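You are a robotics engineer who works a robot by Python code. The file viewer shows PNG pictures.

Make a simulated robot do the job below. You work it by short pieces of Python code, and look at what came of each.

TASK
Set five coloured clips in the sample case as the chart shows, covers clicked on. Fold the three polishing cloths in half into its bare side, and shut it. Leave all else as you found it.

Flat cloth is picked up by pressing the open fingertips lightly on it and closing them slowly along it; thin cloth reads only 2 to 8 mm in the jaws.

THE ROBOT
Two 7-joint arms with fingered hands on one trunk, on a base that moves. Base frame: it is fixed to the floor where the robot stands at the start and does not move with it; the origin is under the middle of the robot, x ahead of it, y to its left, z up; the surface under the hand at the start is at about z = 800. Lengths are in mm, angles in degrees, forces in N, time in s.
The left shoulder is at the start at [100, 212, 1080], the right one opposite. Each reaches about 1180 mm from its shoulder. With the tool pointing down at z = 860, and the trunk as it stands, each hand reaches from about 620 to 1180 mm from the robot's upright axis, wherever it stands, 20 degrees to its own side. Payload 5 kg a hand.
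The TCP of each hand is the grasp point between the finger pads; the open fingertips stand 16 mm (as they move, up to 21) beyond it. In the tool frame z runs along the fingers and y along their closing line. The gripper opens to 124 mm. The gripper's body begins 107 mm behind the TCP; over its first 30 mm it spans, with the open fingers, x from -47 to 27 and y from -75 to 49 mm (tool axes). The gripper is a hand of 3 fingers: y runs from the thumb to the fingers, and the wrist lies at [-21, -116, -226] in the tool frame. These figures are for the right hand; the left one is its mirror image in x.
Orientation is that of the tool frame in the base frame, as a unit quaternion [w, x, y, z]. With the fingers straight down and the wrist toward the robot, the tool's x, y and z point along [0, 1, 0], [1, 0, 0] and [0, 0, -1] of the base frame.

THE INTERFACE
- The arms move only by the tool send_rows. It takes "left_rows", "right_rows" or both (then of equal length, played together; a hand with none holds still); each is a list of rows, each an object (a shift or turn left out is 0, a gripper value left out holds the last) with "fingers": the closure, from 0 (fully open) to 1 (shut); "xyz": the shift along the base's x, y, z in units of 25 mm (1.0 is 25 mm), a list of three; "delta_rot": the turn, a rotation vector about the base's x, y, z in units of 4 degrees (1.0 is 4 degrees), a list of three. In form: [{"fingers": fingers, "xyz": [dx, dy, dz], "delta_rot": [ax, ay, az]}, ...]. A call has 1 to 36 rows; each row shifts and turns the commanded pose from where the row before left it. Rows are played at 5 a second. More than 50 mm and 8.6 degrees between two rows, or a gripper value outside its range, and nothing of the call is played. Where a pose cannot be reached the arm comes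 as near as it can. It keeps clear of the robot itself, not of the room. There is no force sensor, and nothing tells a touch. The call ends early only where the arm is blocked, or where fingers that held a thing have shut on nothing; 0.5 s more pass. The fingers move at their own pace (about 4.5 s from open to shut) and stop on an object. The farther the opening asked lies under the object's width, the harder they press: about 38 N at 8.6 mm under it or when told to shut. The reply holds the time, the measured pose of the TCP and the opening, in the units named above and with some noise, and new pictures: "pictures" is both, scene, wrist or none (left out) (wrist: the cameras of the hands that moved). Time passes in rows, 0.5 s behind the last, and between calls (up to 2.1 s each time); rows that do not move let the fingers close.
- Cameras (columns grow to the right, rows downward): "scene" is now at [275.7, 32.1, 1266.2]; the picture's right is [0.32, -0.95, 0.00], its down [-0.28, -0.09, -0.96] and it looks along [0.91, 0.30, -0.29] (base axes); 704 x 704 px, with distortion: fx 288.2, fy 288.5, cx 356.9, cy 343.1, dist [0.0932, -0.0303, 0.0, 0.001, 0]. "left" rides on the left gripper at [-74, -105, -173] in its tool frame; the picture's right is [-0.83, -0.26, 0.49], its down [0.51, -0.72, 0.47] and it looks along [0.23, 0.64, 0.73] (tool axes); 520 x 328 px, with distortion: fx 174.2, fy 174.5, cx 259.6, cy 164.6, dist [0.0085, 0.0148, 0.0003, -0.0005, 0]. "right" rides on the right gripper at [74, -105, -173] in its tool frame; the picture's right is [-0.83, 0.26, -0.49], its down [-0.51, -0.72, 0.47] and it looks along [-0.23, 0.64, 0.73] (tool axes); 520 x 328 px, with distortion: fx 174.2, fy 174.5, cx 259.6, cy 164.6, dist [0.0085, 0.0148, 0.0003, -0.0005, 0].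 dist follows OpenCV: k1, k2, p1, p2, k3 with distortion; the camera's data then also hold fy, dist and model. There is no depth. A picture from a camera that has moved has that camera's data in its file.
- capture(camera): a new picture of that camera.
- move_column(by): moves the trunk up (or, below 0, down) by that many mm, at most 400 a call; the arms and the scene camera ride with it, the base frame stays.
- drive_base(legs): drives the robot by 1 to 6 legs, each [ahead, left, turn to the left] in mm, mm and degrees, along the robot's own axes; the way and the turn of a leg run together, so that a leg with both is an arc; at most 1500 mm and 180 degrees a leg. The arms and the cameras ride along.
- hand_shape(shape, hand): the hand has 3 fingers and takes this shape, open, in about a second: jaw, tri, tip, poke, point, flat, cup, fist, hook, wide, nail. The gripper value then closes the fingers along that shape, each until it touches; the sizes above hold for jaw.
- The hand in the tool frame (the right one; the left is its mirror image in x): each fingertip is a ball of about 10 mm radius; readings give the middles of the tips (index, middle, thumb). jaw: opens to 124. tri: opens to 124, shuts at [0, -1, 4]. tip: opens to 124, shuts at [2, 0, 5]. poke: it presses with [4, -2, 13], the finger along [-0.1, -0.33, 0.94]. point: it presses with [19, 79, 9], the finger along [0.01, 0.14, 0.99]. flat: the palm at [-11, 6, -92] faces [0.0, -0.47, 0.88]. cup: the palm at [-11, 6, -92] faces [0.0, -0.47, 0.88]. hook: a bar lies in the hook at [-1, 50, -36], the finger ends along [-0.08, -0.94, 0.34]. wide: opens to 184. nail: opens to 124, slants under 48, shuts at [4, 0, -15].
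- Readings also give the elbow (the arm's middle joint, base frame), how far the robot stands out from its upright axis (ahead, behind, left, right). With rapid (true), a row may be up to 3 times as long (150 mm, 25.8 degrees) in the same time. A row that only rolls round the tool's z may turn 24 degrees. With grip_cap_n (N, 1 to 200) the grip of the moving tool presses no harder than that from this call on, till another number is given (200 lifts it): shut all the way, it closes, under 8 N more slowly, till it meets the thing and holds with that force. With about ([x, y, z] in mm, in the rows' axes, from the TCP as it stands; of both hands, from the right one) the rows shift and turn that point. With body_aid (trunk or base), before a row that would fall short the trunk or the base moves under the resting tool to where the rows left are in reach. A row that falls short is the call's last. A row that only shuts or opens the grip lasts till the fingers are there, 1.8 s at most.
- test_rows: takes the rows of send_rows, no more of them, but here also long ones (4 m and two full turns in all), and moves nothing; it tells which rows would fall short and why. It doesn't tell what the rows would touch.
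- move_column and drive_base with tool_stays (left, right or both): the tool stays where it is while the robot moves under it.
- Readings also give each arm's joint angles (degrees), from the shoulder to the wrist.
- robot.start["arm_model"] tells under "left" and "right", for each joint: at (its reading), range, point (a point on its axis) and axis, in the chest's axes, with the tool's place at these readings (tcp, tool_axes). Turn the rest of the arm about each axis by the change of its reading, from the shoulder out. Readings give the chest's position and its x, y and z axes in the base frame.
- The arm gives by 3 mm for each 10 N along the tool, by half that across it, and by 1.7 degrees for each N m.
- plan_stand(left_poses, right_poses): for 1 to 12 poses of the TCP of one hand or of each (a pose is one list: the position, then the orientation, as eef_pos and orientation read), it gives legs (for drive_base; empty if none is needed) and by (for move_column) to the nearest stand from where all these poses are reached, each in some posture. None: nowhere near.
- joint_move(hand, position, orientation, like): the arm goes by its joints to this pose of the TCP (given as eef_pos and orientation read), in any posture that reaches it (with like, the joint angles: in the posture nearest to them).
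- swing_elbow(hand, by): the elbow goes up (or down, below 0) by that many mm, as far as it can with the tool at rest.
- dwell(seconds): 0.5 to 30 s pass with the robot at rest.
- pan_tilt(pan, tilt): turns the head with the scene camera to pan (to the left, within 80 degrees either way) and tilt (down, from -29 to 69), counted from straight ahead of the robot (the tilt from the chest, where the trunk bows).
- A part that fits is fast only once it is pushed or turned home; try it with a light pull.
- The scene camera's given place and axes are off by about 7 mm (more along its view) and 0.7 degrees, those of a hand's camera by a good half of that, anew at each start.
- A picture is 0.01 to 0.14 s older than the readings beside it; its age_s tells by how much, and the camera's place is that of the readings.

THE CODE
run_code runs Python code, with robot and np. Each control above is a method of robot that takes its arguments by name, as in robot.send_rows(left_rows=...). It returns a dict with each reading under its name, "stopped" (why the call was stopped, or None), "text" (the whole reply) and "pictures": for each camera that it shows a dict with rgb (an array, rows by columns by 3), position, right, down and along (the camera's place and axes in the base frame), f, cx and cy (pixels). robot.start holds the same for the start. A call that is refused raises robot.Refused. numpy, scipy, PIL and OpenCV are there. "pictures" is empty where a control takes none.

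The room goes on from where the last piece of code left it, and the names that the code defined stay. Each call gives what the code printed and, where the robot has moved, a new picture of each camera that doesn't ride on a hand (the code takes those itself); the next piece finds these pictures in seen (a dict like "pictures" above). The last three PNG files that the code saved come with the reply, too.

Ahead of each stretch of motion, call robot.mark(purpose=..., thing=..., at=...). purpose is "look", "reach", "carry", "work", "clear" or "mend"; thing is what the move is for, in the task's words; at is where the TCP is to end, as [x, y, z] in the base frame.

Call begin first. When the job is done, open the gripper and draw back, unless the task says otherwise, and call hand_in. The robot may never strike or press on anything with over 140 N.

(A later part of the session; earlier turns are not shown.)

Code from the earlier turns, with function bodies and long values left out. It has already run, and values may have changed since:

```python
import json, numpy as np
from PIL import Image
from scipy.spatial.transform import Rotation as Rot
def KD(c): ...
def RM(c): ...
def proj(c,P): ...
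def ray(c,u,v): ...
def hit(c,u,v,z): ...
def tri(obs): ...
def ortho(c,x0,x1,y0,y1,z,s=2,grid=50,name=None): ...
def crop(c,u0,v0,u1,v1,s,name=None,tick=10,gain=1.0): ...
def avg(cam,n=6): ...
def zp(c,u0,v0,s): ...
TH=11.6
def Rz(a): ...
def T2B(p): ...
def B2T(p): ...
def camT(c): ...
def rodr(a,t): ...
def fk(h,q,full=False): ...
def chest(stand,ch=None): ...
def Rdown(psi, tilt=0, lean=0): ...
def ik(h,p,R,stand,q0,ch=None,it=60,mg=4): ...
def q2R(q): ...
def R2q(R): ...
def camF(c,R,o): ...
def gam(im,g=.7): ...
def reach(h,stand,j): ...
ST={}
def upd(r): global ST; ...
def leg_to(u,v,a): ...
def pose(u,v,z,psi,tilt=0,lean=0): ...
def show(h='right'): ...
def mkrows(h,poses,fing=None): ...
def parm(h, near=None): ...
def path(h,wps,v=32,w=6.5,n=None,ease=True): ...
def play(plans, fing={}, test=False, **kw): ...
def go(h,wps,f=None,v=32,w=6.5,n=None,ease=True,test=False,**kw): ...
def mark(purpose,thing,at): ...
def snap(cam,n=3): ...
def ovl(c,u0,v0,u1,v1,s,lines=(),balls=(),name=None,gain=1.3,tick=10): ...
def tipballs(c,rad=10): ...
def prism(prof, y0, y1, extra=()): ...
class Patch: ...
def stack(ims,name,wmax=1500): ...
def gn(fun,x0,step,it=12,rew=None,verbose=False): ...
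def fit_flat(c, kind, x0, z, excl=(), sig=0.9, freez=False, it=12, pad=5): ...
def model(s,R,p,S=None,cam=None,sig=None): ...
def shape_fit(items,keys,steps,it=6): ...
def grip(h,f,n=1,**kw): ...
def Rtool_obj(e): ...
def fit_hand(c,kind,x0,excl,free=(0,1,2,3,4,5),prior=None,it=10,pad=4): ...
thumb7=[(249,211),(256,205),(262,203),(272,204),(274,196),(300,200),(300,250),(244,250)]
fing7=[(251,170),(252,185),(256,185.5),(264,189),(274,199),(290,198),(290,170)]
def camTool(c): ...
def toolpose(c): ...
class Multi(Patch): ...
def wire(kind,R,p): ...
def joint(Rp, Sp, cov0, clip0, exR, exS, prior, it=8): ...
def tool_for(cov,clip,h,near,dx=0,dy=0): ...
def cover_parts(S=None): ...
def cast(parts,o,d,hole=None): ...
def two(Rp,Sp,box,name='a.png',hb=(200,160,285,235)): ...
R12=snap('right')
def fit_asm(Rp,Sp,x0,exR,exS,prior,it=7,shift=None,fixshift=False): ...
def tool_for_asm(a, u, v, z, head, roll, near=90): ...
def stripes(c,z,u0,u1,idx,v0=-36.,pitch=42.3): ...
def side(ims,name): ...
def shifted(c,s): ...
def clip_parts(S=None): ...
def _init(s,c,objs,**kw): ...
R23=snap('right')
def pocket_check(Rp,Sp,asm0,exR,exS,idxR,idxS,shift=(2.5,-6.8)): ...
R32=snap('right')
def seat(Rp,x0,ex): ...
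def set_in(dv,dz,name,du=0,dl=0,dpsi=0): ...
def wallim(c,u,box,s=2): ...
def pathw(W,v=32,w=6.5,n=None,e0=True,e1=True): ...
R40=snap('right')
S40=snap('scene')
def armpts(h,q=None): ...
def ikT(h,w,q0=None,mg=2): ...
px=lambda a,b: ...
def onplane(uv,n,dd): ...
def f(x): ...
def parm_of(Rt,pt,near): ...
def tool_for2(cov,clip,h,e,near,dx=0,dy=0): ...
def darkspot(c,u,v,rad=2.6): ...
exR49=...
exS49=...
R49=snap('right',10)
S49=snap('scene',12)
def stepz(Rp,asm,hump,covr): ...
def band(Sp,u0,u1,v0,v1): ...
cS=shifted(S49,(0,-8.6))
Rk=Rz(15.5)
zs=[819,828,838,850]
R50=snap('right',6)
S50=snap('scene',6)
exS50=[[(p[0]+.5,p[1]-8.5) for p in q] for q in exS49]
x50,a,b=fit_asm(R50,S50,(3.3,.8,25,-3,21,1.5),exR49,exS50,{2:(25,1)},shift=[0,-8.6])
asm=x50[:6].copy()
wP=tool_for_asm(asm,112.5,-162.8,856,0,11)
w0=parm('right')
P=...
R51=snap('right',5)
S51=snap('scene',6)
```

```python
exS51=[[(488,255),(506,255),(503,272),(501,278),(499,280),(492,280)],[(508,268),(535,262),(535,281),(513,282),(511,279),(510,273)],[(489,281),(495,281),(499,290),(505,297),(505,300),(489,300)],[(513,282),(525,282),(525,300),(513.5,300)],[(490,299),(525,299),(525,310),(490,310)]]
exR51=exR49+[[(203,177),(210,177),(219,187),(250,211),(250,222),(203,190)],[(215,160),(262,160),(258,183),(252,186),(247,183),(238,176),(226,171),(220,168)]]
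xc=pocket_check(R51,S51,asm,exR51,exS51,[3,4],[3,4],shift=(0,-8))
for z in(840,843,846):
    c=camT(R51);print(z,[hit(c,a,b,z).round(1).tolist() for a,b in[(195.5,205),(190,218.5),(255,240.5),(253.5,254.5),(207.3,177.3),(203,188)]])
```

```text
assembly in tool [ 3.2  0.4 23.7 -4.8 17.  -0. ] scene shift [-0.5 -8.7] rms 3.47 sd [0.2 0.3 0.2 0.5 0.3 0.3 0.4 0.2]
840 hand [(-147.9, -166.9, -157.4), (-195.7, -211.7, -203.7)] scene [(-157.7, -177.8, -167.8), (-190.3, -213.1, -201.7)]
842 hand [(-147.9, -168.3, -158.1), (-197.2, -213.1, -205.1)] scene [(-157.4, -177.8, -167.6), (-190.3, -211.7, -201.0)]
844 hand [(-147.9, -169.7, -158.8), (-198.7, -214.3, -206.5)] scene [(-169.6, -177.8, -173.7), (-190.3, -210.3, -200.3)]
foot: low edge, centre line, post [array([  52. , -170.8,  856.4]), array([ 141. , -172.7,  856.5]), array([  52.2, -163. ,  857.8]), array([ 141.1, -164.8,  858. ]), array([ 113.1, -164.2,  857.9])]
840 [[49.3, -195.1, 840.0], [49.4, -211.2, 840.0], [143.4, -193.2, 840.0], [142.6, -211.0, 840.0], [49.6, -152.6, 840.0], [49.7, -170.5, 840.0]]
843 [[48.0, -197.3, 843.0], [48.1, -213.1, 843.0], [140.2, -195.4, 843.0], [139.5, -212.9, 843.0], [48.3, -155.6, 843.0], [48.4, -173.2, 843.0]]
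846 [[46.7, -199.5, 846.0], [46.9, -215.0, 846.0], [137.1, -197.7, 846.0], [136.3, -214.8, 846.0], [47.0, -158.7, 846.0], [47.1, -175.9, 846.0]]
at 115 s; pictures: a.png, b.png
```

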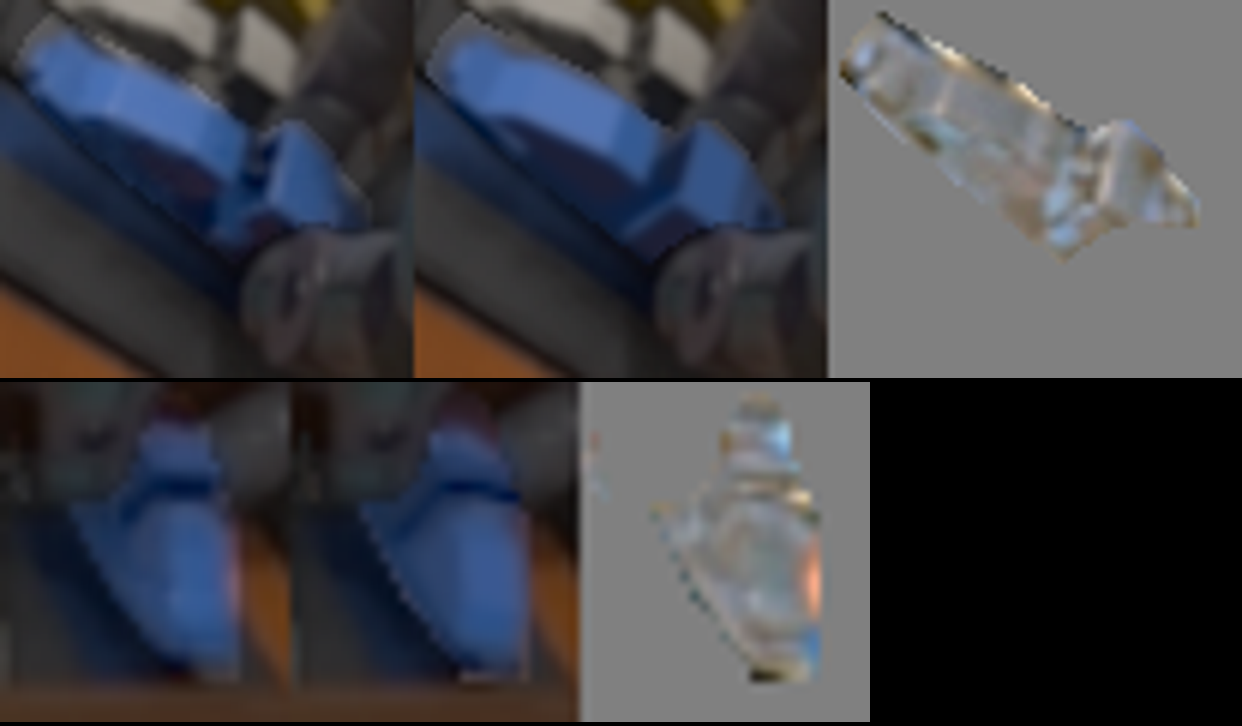

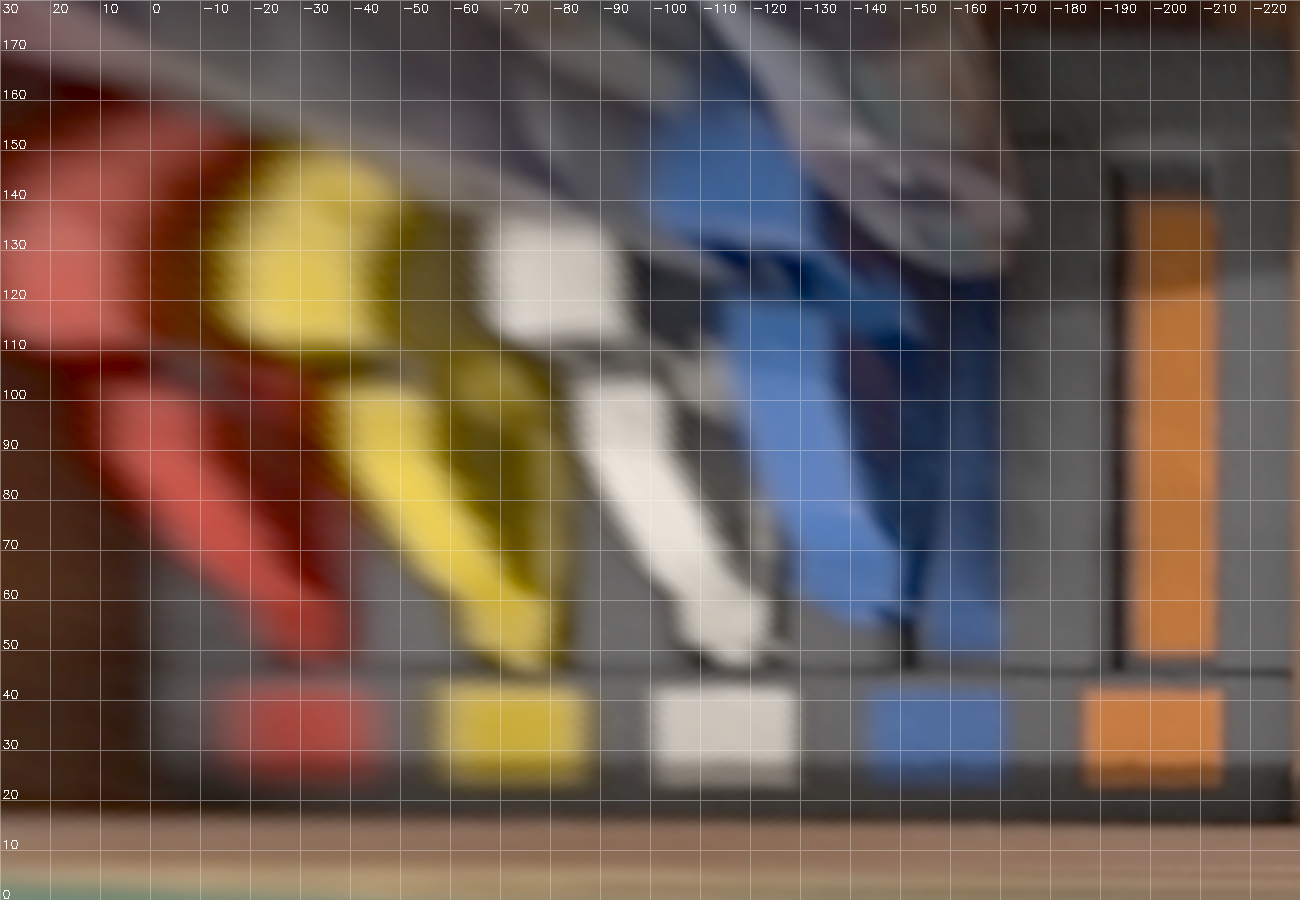

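```python
mark('carry','blue clip',parm('right')+[0,1,-14,0,0,0])
A_,B_=set_in(1.0,13.8,'blue clip',du=-0.3,dpsi=1.4)
side([crop(A_[0],190,140,300,250,7,gain=1.7),crop(A_[1],470,260,530,305,12,gain=1.8)],'a.png')
side([crop(B_[0],190,140,300,250,7,gain=1.7),crop(B_[1],470,260,530,305,12,gain=1.8)],'b.png')
```

```text
right at [ 108.3 -169.6  868.5] psi 90.2 meas-cmd [-0.1 -0.8  1.9] [ 0.2 -0.3 -0.1] grip 11.8 [[8.7, 15.4, 4.6], [-15.7, 12.0, 3.6], [0.3, -17.4, 2.8]] q [119.9, 55.0, -82.4, 68.4, 135.2, -63.7, -89.1] t 115.7
right at [ 108.2 -170.2  868.4] psi 90.1 meas-cmd [-0.2 -1.4  1.8] [ 0.3 -0.3 -0.1] grip 24.3 [[9.5, 21.1, 4.4], [-16.6, 18.1, 4.1], [-0.3, -22.1, 1.9]] q [119.9, 55.0, -82.5, 68.3, 135.2, -63.7, -89.1] t 117.2
at 117 s; pictures: scene, a.png, b.png
```

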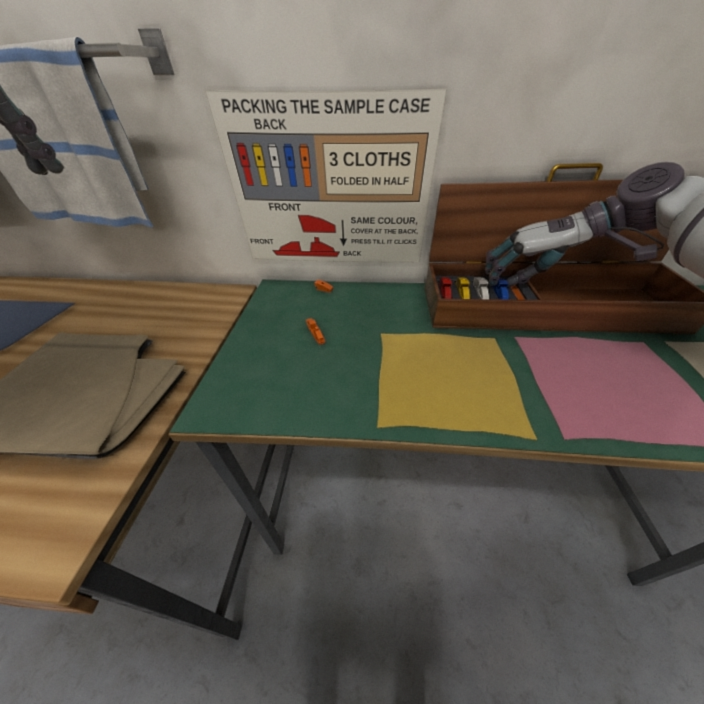

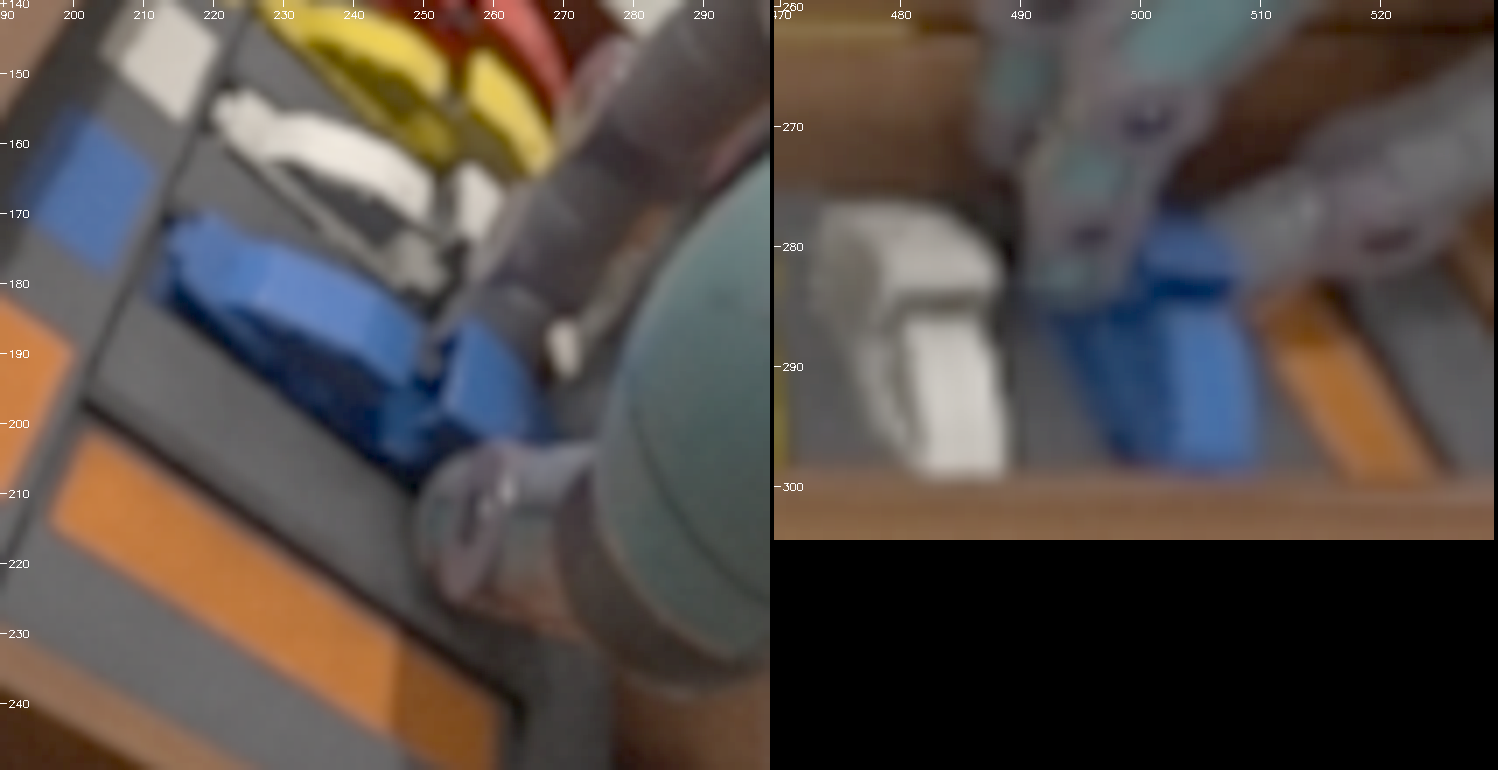

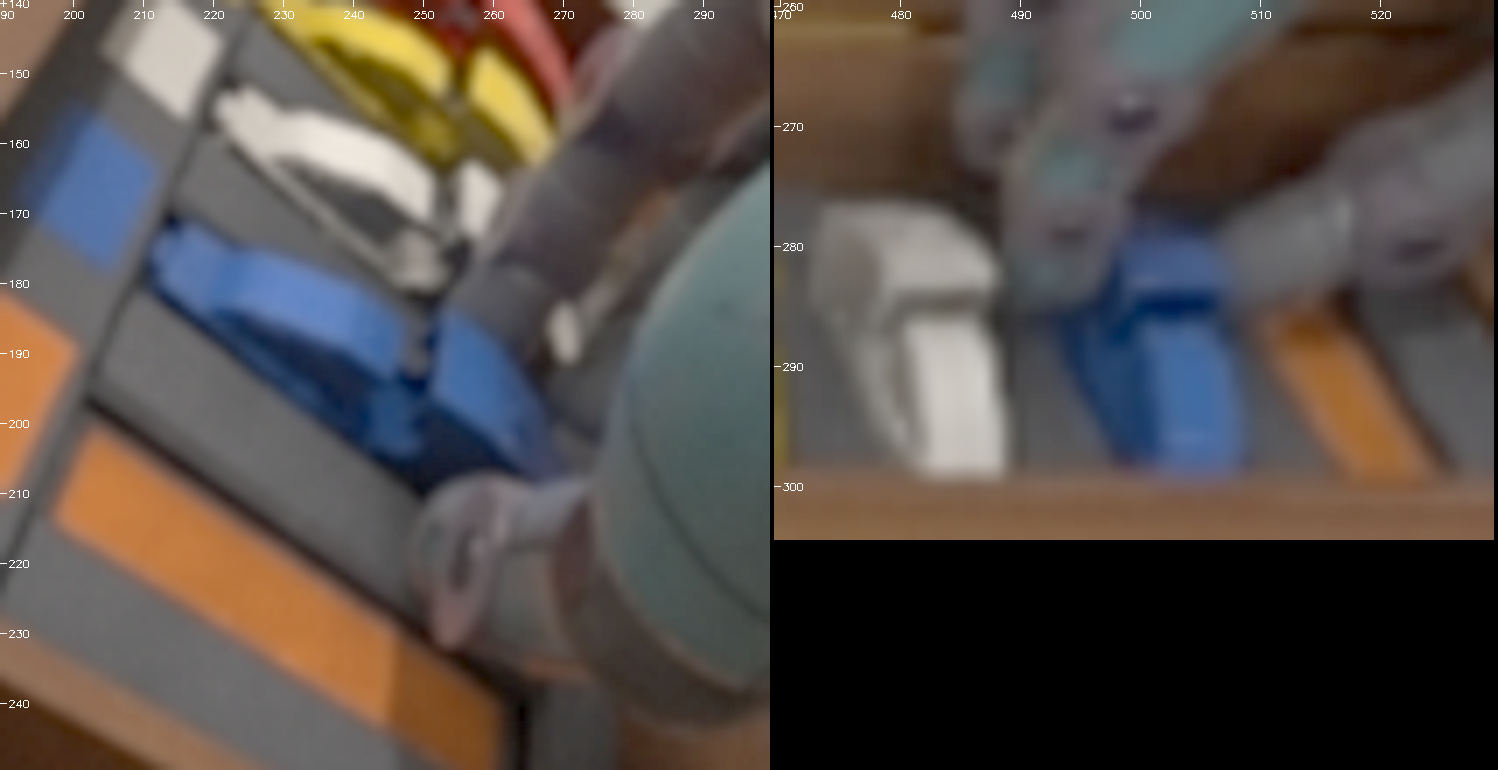

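```python
w0=parm('right');w1=w0+[0,0,26,0,0,0]
P1=pathw([w0,w1],n=3)
P2=pathw([w1,(98,-150,935,84,-11,-14),(85,20,940,45,-4,-6),(85,200,915,0,0,-1),(96,285,880,-17,0,0),(100,297,856,-18.9,0,0)],v=34)
PP=np.vstack([P1,P2]);print(len(PP))
play({'right':np.vstack([PP,[(114,292,818,-18.9,0,0)]])},test=True)
mark('clear','blue clip',w1)
r=play({'right':P1})
mark('reach','orange cover',PP[-1])
r=play({'right':P2},{'right':[None,0.0]+[None]*(len(P2)-2)})
R52=snap('right',5);S52=snap('scene',5)
Image.fromarray(gam(R52['rgb'],.8)).resize((1560,984),Image.BICUBIC).save('a.png')
crop(S52,260,200,580,380,4,'b.png',tick=20,gain=1.3)
```

```text
24
25 rows: every row is in reach
right fingertips at the last pose, as now bent (base frame): [[792.0, 779.0, 814.0], [786.0, 755.0, 815.0], [748.0, 776.0, 817.0]]
right at [ 108.1 -170.4  892.9] psi 90.1 meas-cmd [-0.3 -1.6  0.3] [ 0.2 -0.2 -0. ] grip 20.5 [[9.1, 20.2, 5.5], [-14.7, 21.3, 5.3], [1.0, -22.1, 3.6]] q [121.2, 55.1, -81.5, 68.5, 134.3, -65.2, -87.2] t 118.4
right at [100.1 296.  855.9] psi -18.8 meas-cmd [ 0.1 -1.  -0.1] [ 0.2 -0.2 -0.1] grip 122.7 [[8.1, 69.0, 4.6], [-16.2, 71.7, 5.3], [-0.3, -72.0, 2.3]] q [140.2, 5.3, -112.0, 72.1, 71.7, -74.8, 94.1] t 123.1
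at 123 s; pictures: scene, a.png, b.png
```

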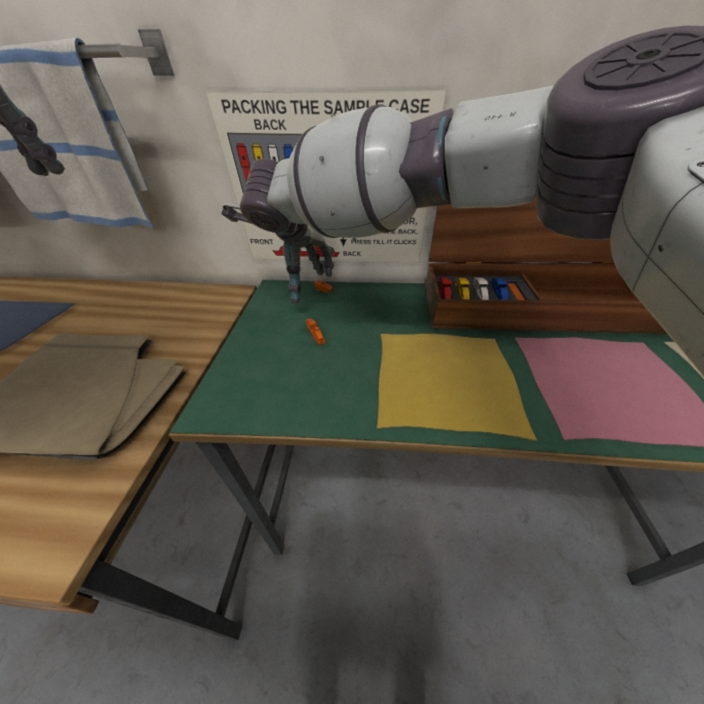

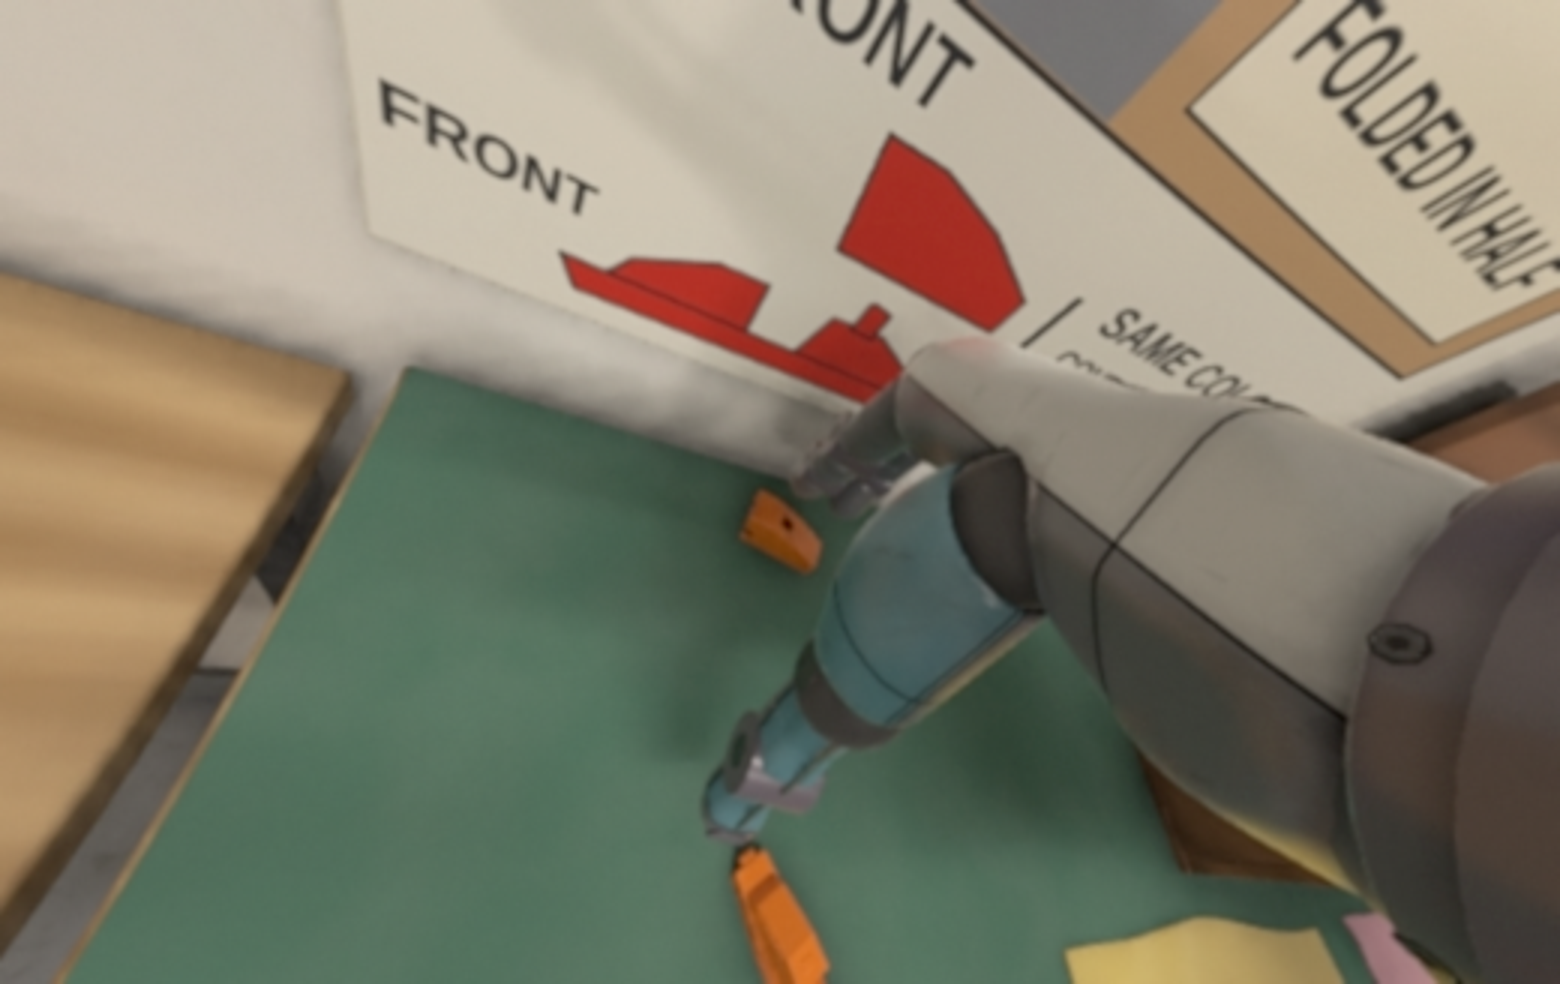

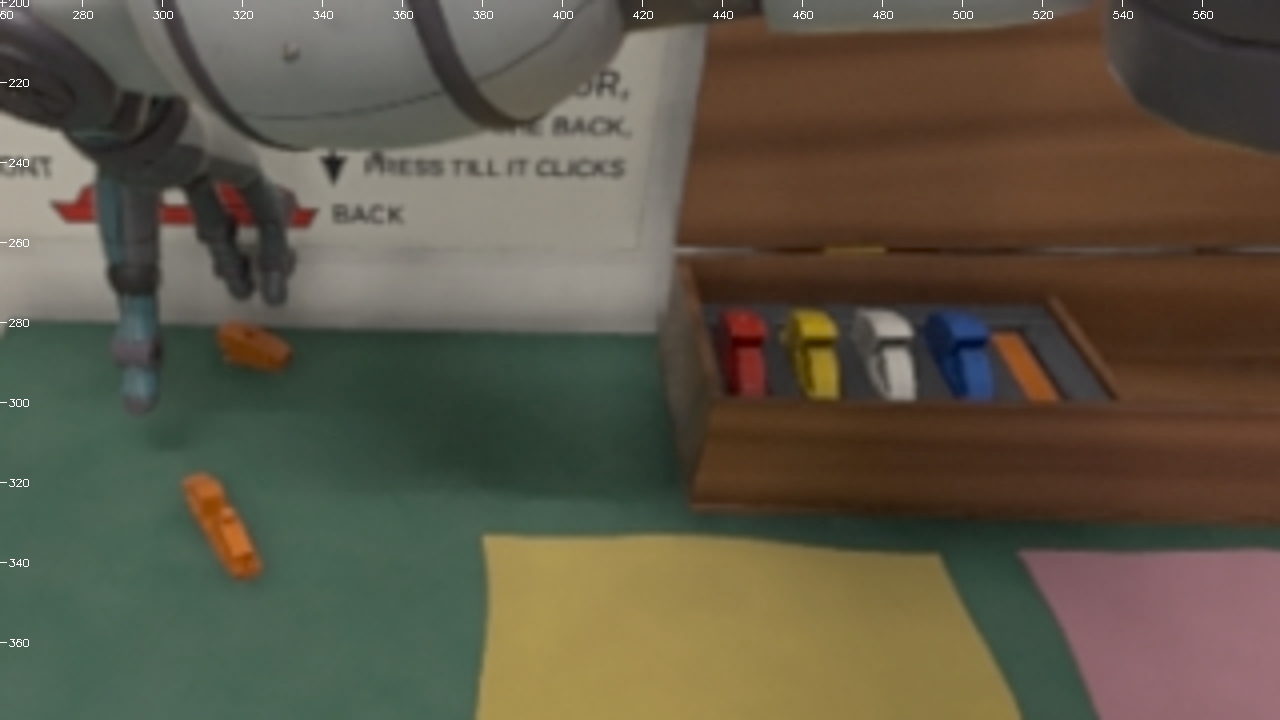

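```python
c=camT(R52)
xoc,e,sd,p3=fit_flat(c,'cover',(161,274,-108.9),801.5);print('orange cover',xoc.round(1),e,sd.round(1))
stack([p3.view(10)],'a.png')
g=lambda a,b:(a/3-.5,b/3-.5)
for q in[(410,367),(600,424),(770,474)]: print('edge',hit(c,*g(*q),801.5).round(1))
c0=camT(R40)
for nm,a,b in[('cover back bottom',(991,332),(845,162)),('cover back top',(1025,301),(875,124))]:
    print(nm,tri([(c,*g(*a)),(c0,*g(*b))]))
cS=camT(shifted(S40,(0,-8.6)))
for nm,a,b in[('cover back bottom',(991,332),(300+142/4-.5,200+127/4-.5)),('cover back top',(1025,301),(300+141/4-.5,200+99/4-.5))]:
    print(nm,tri([(c,*g(*a)),(cS,*b)]))
x,e,sd,p4=fit_flat(c,'clip',(-45,259.5,-151),801.5);print('orange clip',x.round(1),e,sd.round(1))
x,e,sd,p4=fit_flat(camT(shifted(S52,(0,-8.6))),'cover',(161,274,-108.9),801.5);print('orange cover scene',x.round(1),e,sd.round(1))
```

```text
orange cover [ 160.2  274.2 -107.9  801.5] 1.9781199126177158 [0.1 0.1 0.2]
edge [202.5 458.2 801.5]
edge [202.8 375.1 801.5]
edge [204.  274.3 801.5]
cover back bottom (array([208.8, 237.6, 940. ]), [[0.2, -0.3], [-0.3, 0.2]])
cover back top (array([208.9, 237.7, 957.6]), [[-0.1, 0.1], [0.1, -0.1]])
cover back bottom (array([201.7, 243.7, 942.6]), [[-0.2, 0.3], [0.0, -0.2]])
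cover back top (array([202.2, 243.5, 959.7]), [[-0.4, 0.5], [0.0, -0.3]])
orange clip [ -42.2  256.1 -150.7  801.5] 2.8091592230973275 [0.1 0.1 0.1]
orange cover scene [ 158.9  280.8 -110.2  801.5] 3.1831440750253175 [0.5 0.4 1.5]
at 123 s; pictures: a.png
```

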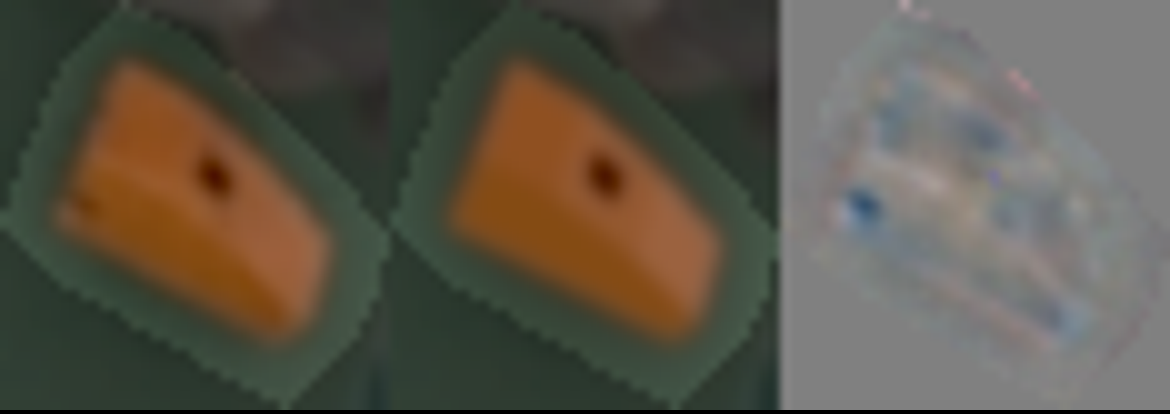

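```python
psi=-18.;d=np.array([np.cos(np.radians(psi)),np.sin(np.radians(psi))]);tx=np.array([-d[1],d[0]])
g=xoc[:2]-48.5*d+0.8*tx+[0,1.0];wG=np.r_[g,820.0,psi,0,0];print(wG)
mark('reach','orange cover',wG)
P=pathw([parm('right'),wG+[-2,.6,24,0,0,0],wG+[0,0,12,0,0,0],wG],n=5)
r=play({'right':P})
Ra=snap('right');d_=B2T(ST['right_eef_pos'])-wG[:3]
if d_[2]<3 and d_[0]>-2:
    r=grip('right',0.62,n=5)
R53=snap('right',4);S53=snap('scene',4)
side([crop(Ra,220,130,320,290,6,gain=1.6),crop(R53,220,130,320,290,6,gain=1.6)],'a.png')
```

```text
[114.32976919 290.91273798 820.         -18.           0.
   0.        ]
right at [114.7 289.1 820.8] psi -17.9 meas-cmd [ 0.4 -1.8  0.8] [ 0.1 -0.2 -0.1] grip 122.7 [[8.1, 69.0, 4.6], [-16.2, 71.7, 5.3], [-0.3, -72.0, 2.3]] q [137.1, 5.3, -112.5, 69.9, 69.4, -72.5, 92.9] t 124.4
right at [114.6 289.3 820.9] psi -17.9 meas-cmd [ 0.3 -1.6  0.9] [ 0.1 -0.2 -0.1] grip 46.7 [[8.4, 32.7, 5.2], [-15.6, 32.6, 5.0], [0.5, -34.3, 4.4]] q [137.1, 5.3, -112.4, 69.9, 69.4, -72.5, 93.0] t 126.9
at 127 s; pictures: scene, a.png
```

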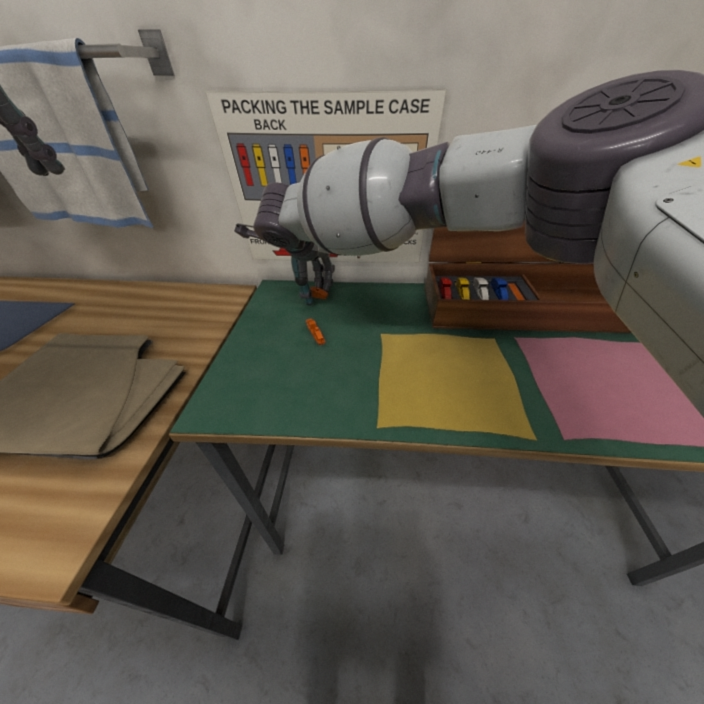

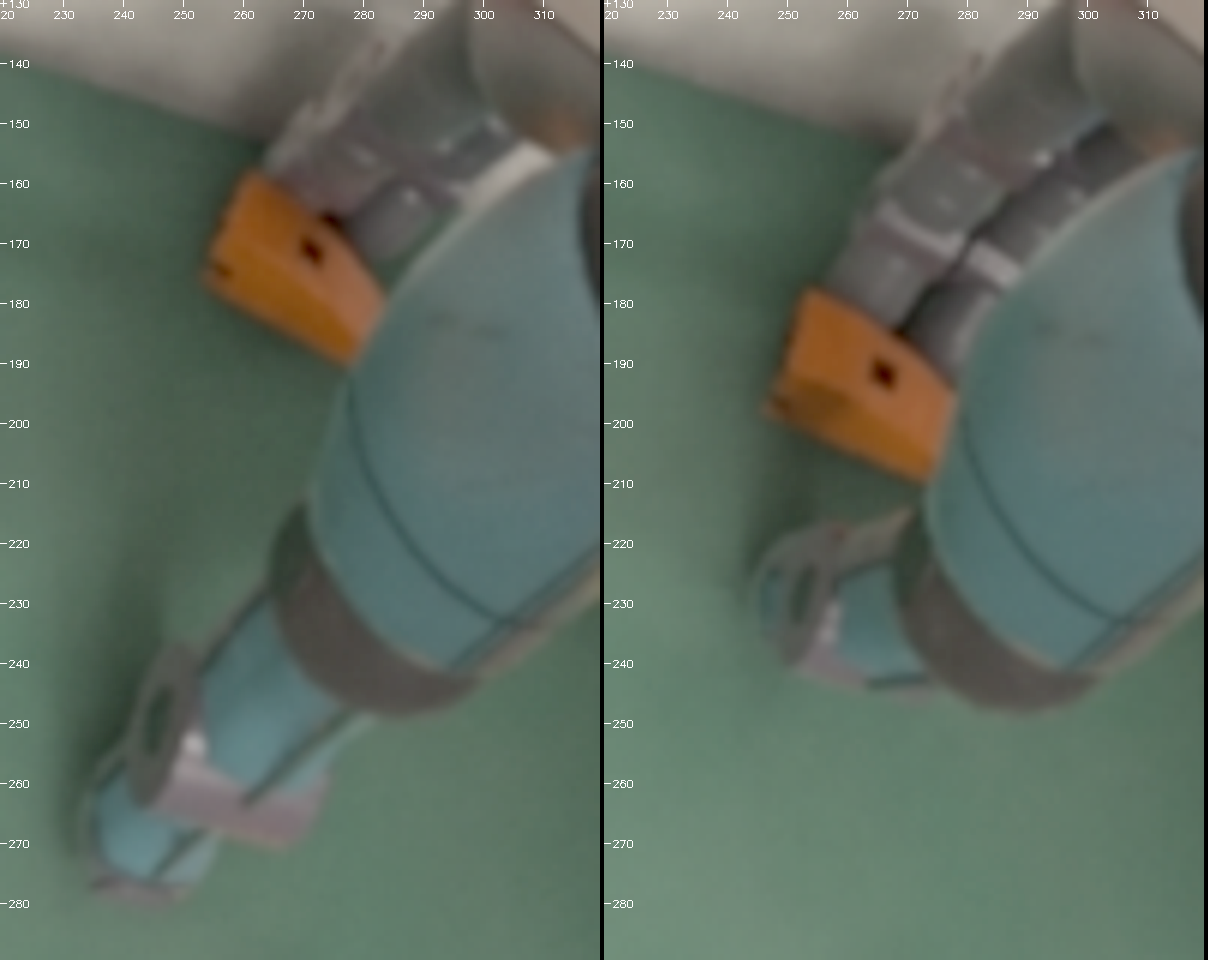

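```python
x,e,sd,p3=fit_flat(camT(R53),'cover',(128,285,-108),801.5,excl=[[(277,190),(300,190),(300,230),(272,214),(273,207)]]);print('orange cover',x.round(1),e,sd.round(1))
tp,tR=toolpose(R53);tRT=Rz(-TH)@tR;it_=(np.r_[x[:2],801.5]-B2T(tp))@tRT;print('in tool',it_.round(1))
w0=parm('right');w1=w0.copy();w1[:2]+=tx*np.clip(it_[0]+2.0,-3,3);w1[2]=817.6
mark('reach','orange cover',w1)
r=play({'right':np.array([(w0+w1)/2,w1])},{'right':[1.0,None]},grip_cap_n=25)
r=grip('right',1.0)
R54=snap('right',4);S54=snap('scene',4)
x,e,sd,p2=fit_flat(camT(R54),'cover',(x[0]-13*d[0],x[1]-13*d[1],x[2]),801.5,excl=[thumb7,fing7]);print('orange cover',x.round(1),e,sd.round(1))
tp,tR=toolpose(R54);tRT=Rz(-TH)@tR
cov=np.r_[(np.r_[x[:2],801.5]-B2T(tp))@tRT,Rot.from_matrix(np.diag([-1.,1,-1])@tRT.T@Rz(x[2])).as_euler('xyz',degrees=True)];print('in tool',cov.round(1))
stack([crop(R54,220,160,320,250,7,gain=1.6),p2.view(8)],'a.png')
```

```text
orange cover [ 127.7  283.7 -106.6  801.5] 3.608128432516074 [0.1 0.1 0.4]
in tool [-1.3 14.4 19.4]
right at [114.3 289.3 818.4] psi -17.9 meas-cmd [-0.2 -2.2  0.8] [ 0.1 -0.2 -0.1] grip 30.0 [[7.5, 24.8, 5.1], [-15.1, 23.2, 4.6], [1.1, -25.4, 4.0]] q [136.9, 5.3, -112.5, 69.9, 69.3, -72.4, 93.1] t 127.8
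right at [114.4 289.3 818.8] psi -17.9 meas-cmd [-0.1 -2.2  1.2] [ 0.1 -0.2 -0.1] grip 14.8 [[8.8, 17.3, 5.5], [-14.4, 14.5, 4.2], [-0.1, -18.9, 2.9]] q [137.0, 5.3, -112.5, 69.9, 69.3, -72.4, 93.0] t 128.5
orange cover [ 115.3  289.3 -110.8  801.5] 3.2065154086892593 [0.1 0.1 0.5]
in tool [ 0.3  0.9 17.2  0.1  0.2 -2.9]
at 129 s; pictures: scene, a.png
```

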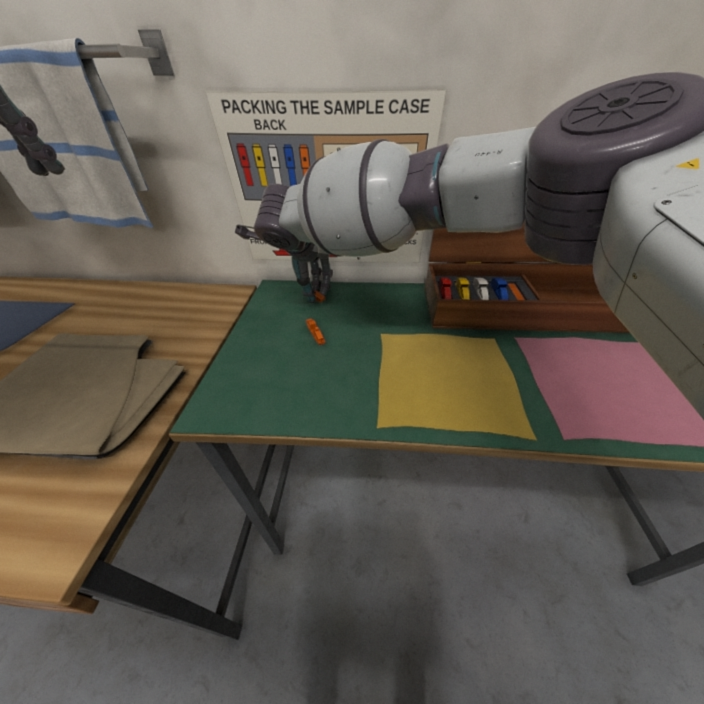

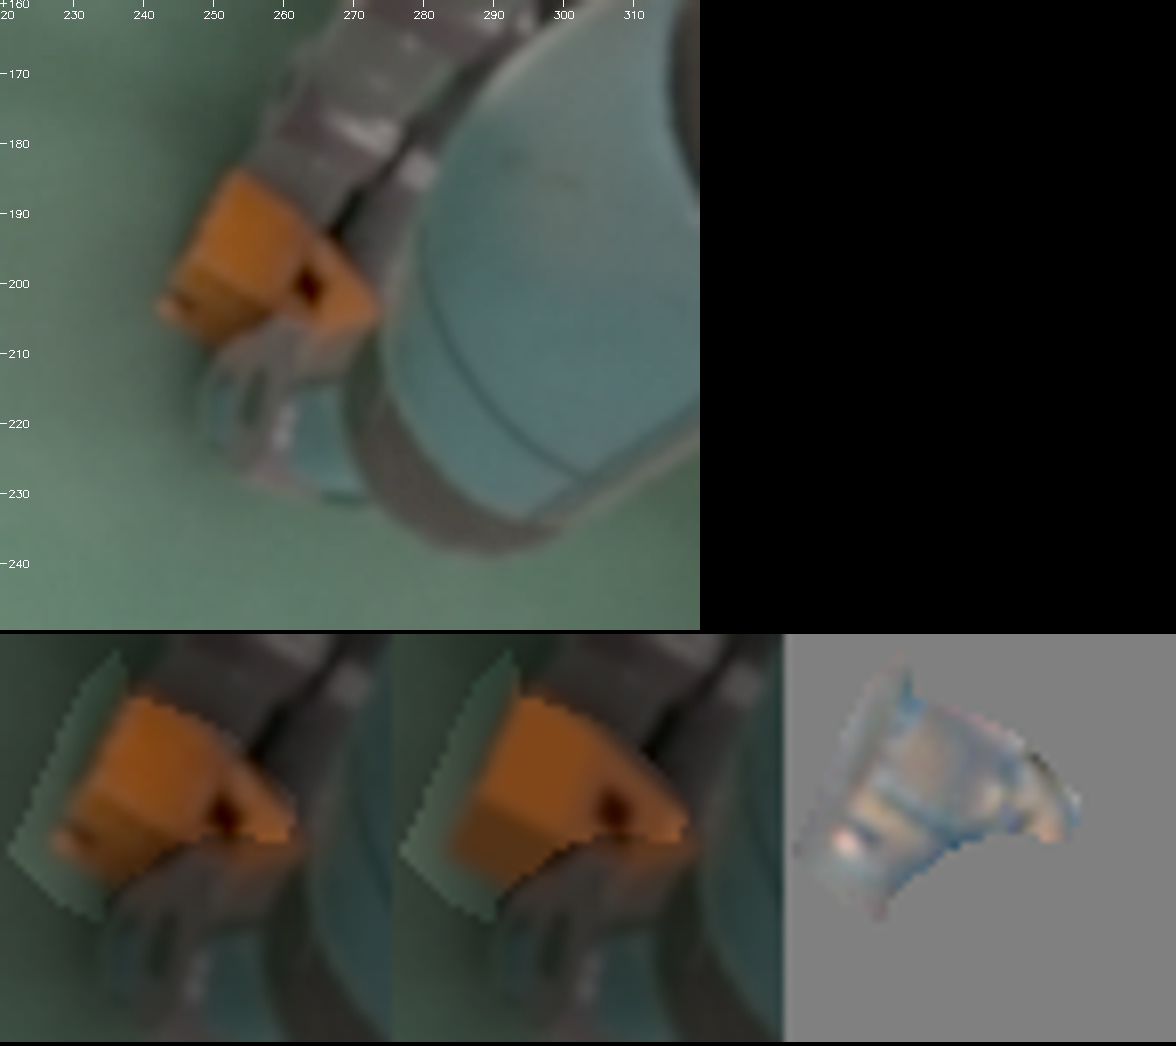

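```python
clp=np.array([-44.3,258.5,802.,-150.8])
wH=tool_for(cov,clp,33,-60)+[0,1.5,0,0,0,0];print(wH.round(1))
w0=parm('right')
P=pathw([w0,w0+[-6,0,20,0,0,0],(w0+wH)/2+[0,0,34,0,0,0],wH+[8,1,6,1.5,0,0],wH],v=30)
print(P.round(0))
mark('carry','orange cover',wH)
r=play({'right':P})
R55=snap('right',5);S55=snap('scene',6)
side([crop(R55,205,155,305,255,7,gain=1.5),crop(S55,285,280,355,355,10,gain=1.6)],'a.png')
```

```text
[-4.490e+01  2.607e+02  8.522e+02 -5.790e+01  1.000e-01 -2.000e-01]
[[112. 292. 829. -18.   0.   0.]
 [102. 291. 844. -19.   0.  -0.]
 [ 81. 287. 858. -24.   0.  -0.]
 [ 55. 281. 866. -32.   0.  -0.]
 [ 30. 275. 869. -39.   0.  -0.]
 [  7. 270. 867. -46.   0.  -0.]
 [-18. 265. 863. -52.   0.  -0.]
 [-37. 262. 858. -56.   0.  -0.]
 [-45. 261. 852. -58.   0.  -0.]]
right at [-44.6 258.6 853.3] psi -57.8 meas-cmd [ 0.3 -2.1  1.1] [-0.2  0.  -0.1] grip 14.8 [[7.5, 18.2, 3.9], [-14.1, 15.1, 5.6], [0.4, -16.3, 2.9]] q [142.6, 5.7, -110.7, 87.7, 83.4, -100.8, 139.2] t 130.8
at 131 s; pictures: scene, a.png
```

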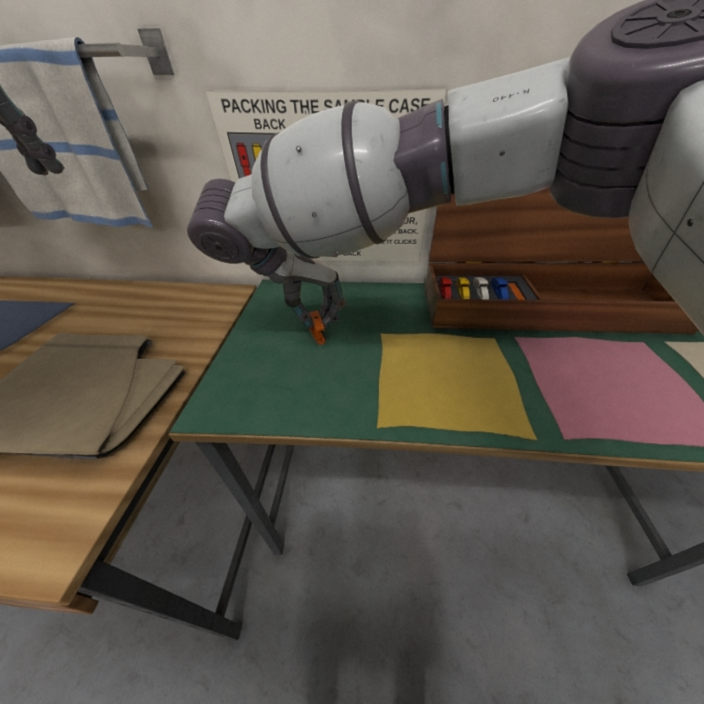

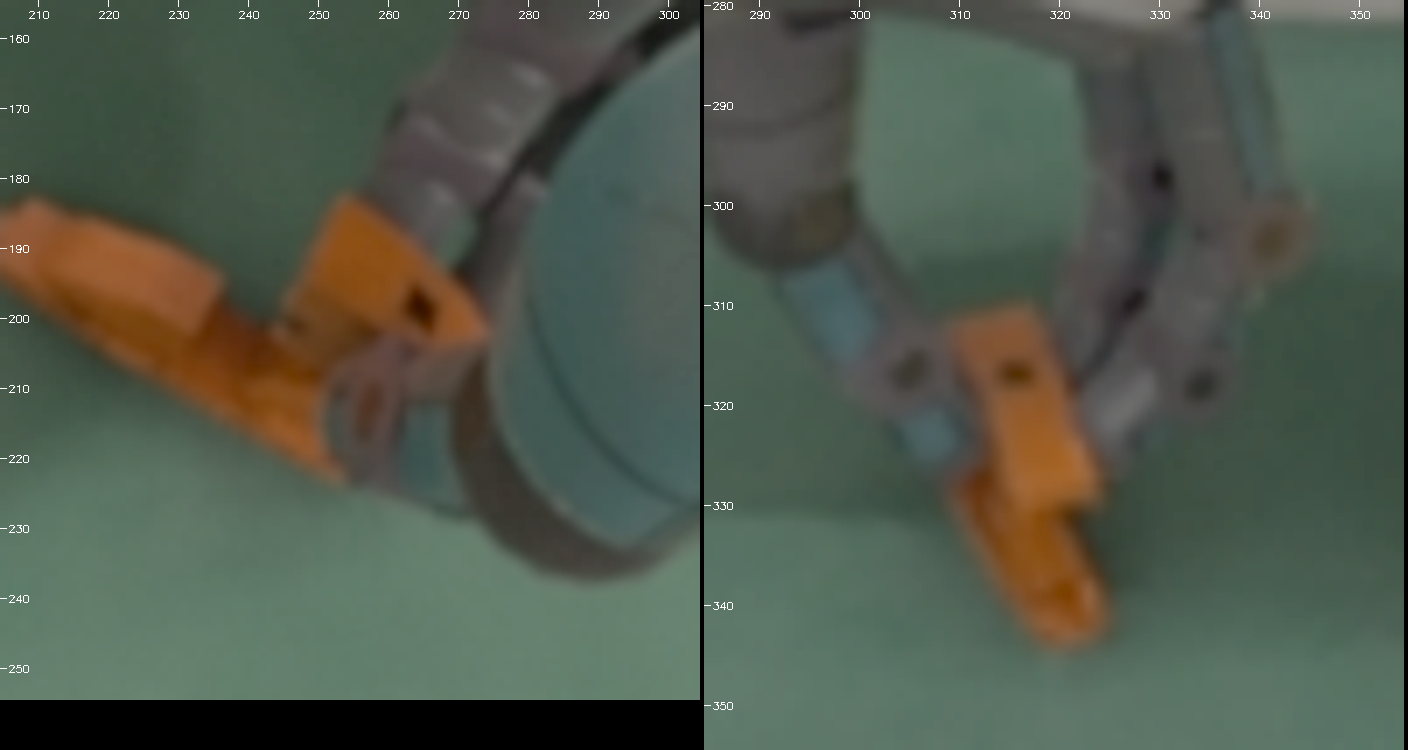

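```python
exR55=[[(250,211),(254,205.5),(259,202),(263,201),(266,204),(274,203),(276,198),(300,198),(300,250),(252,240),(251,220)]]
exS55=[[(295,305),(308.5,308),(309,314),(311.5,319),(312.5,324),(311,326.5),(304,327)],[(320,305),(335,305),(335,328),(325,327),(323,321),(321,316)]]
x55,a,b=joint(R55,S55,cov+[0,1.5,0,0,0,0],(-44.3,258.5,802,-150.8),exR55,exS55,{2:(17.2,1.5)},it=10)
stack([a.view(7),b.view(10)],'a.png')
cS=shifted(S55,x55[10:]);tp,tR=toolpose(R55);x=x55
Wk=[T2B(q) for q in wire('clip',Rz(x[9]),x[6:9])];Wc=wire('cover',tR@Rtool_obj(x[3:6]),tp+tR@x[:3])
side([ovl(R55,200,175,280,230,11,lines=Wk+Wc,gain=1.5),ovl(cS,302,305,330,348,16,lines=Wk+Wc,gain=1.6)],'b.png')
hr=darkspot(R55,264.7,198,2.8);hs=darkspot(S55,315.5,316.7);p,res=tri([(R55,*hr),(cS,*hs)]);print('hole',((B2T(p)-x[6:9])@Rz(x[9])).round(1),res)
```

```text
cover in tool [ 0.4  3.3 16.6 -0.   3.1 -5. ] clip [ -43.5  257.9  801.9 -150.1] scene shift [ 4.7 -7.3] rms 3.31 sd [0.2 0.3 0.3 0.7 0.5 0.5 0.1 0.2 0.4 0.2 0.3 0.3]
cover in clip axes [ 0.7  1.6 34.7] [ 0.2  2.9 -2.7] hole [ 1.6  1.5 51.6]
hole [ 1.6  1.2 53.9] [[-0.0, 0.0], [0.0, -0.0]]
at 131 s; pictures: a.png, b.png
```

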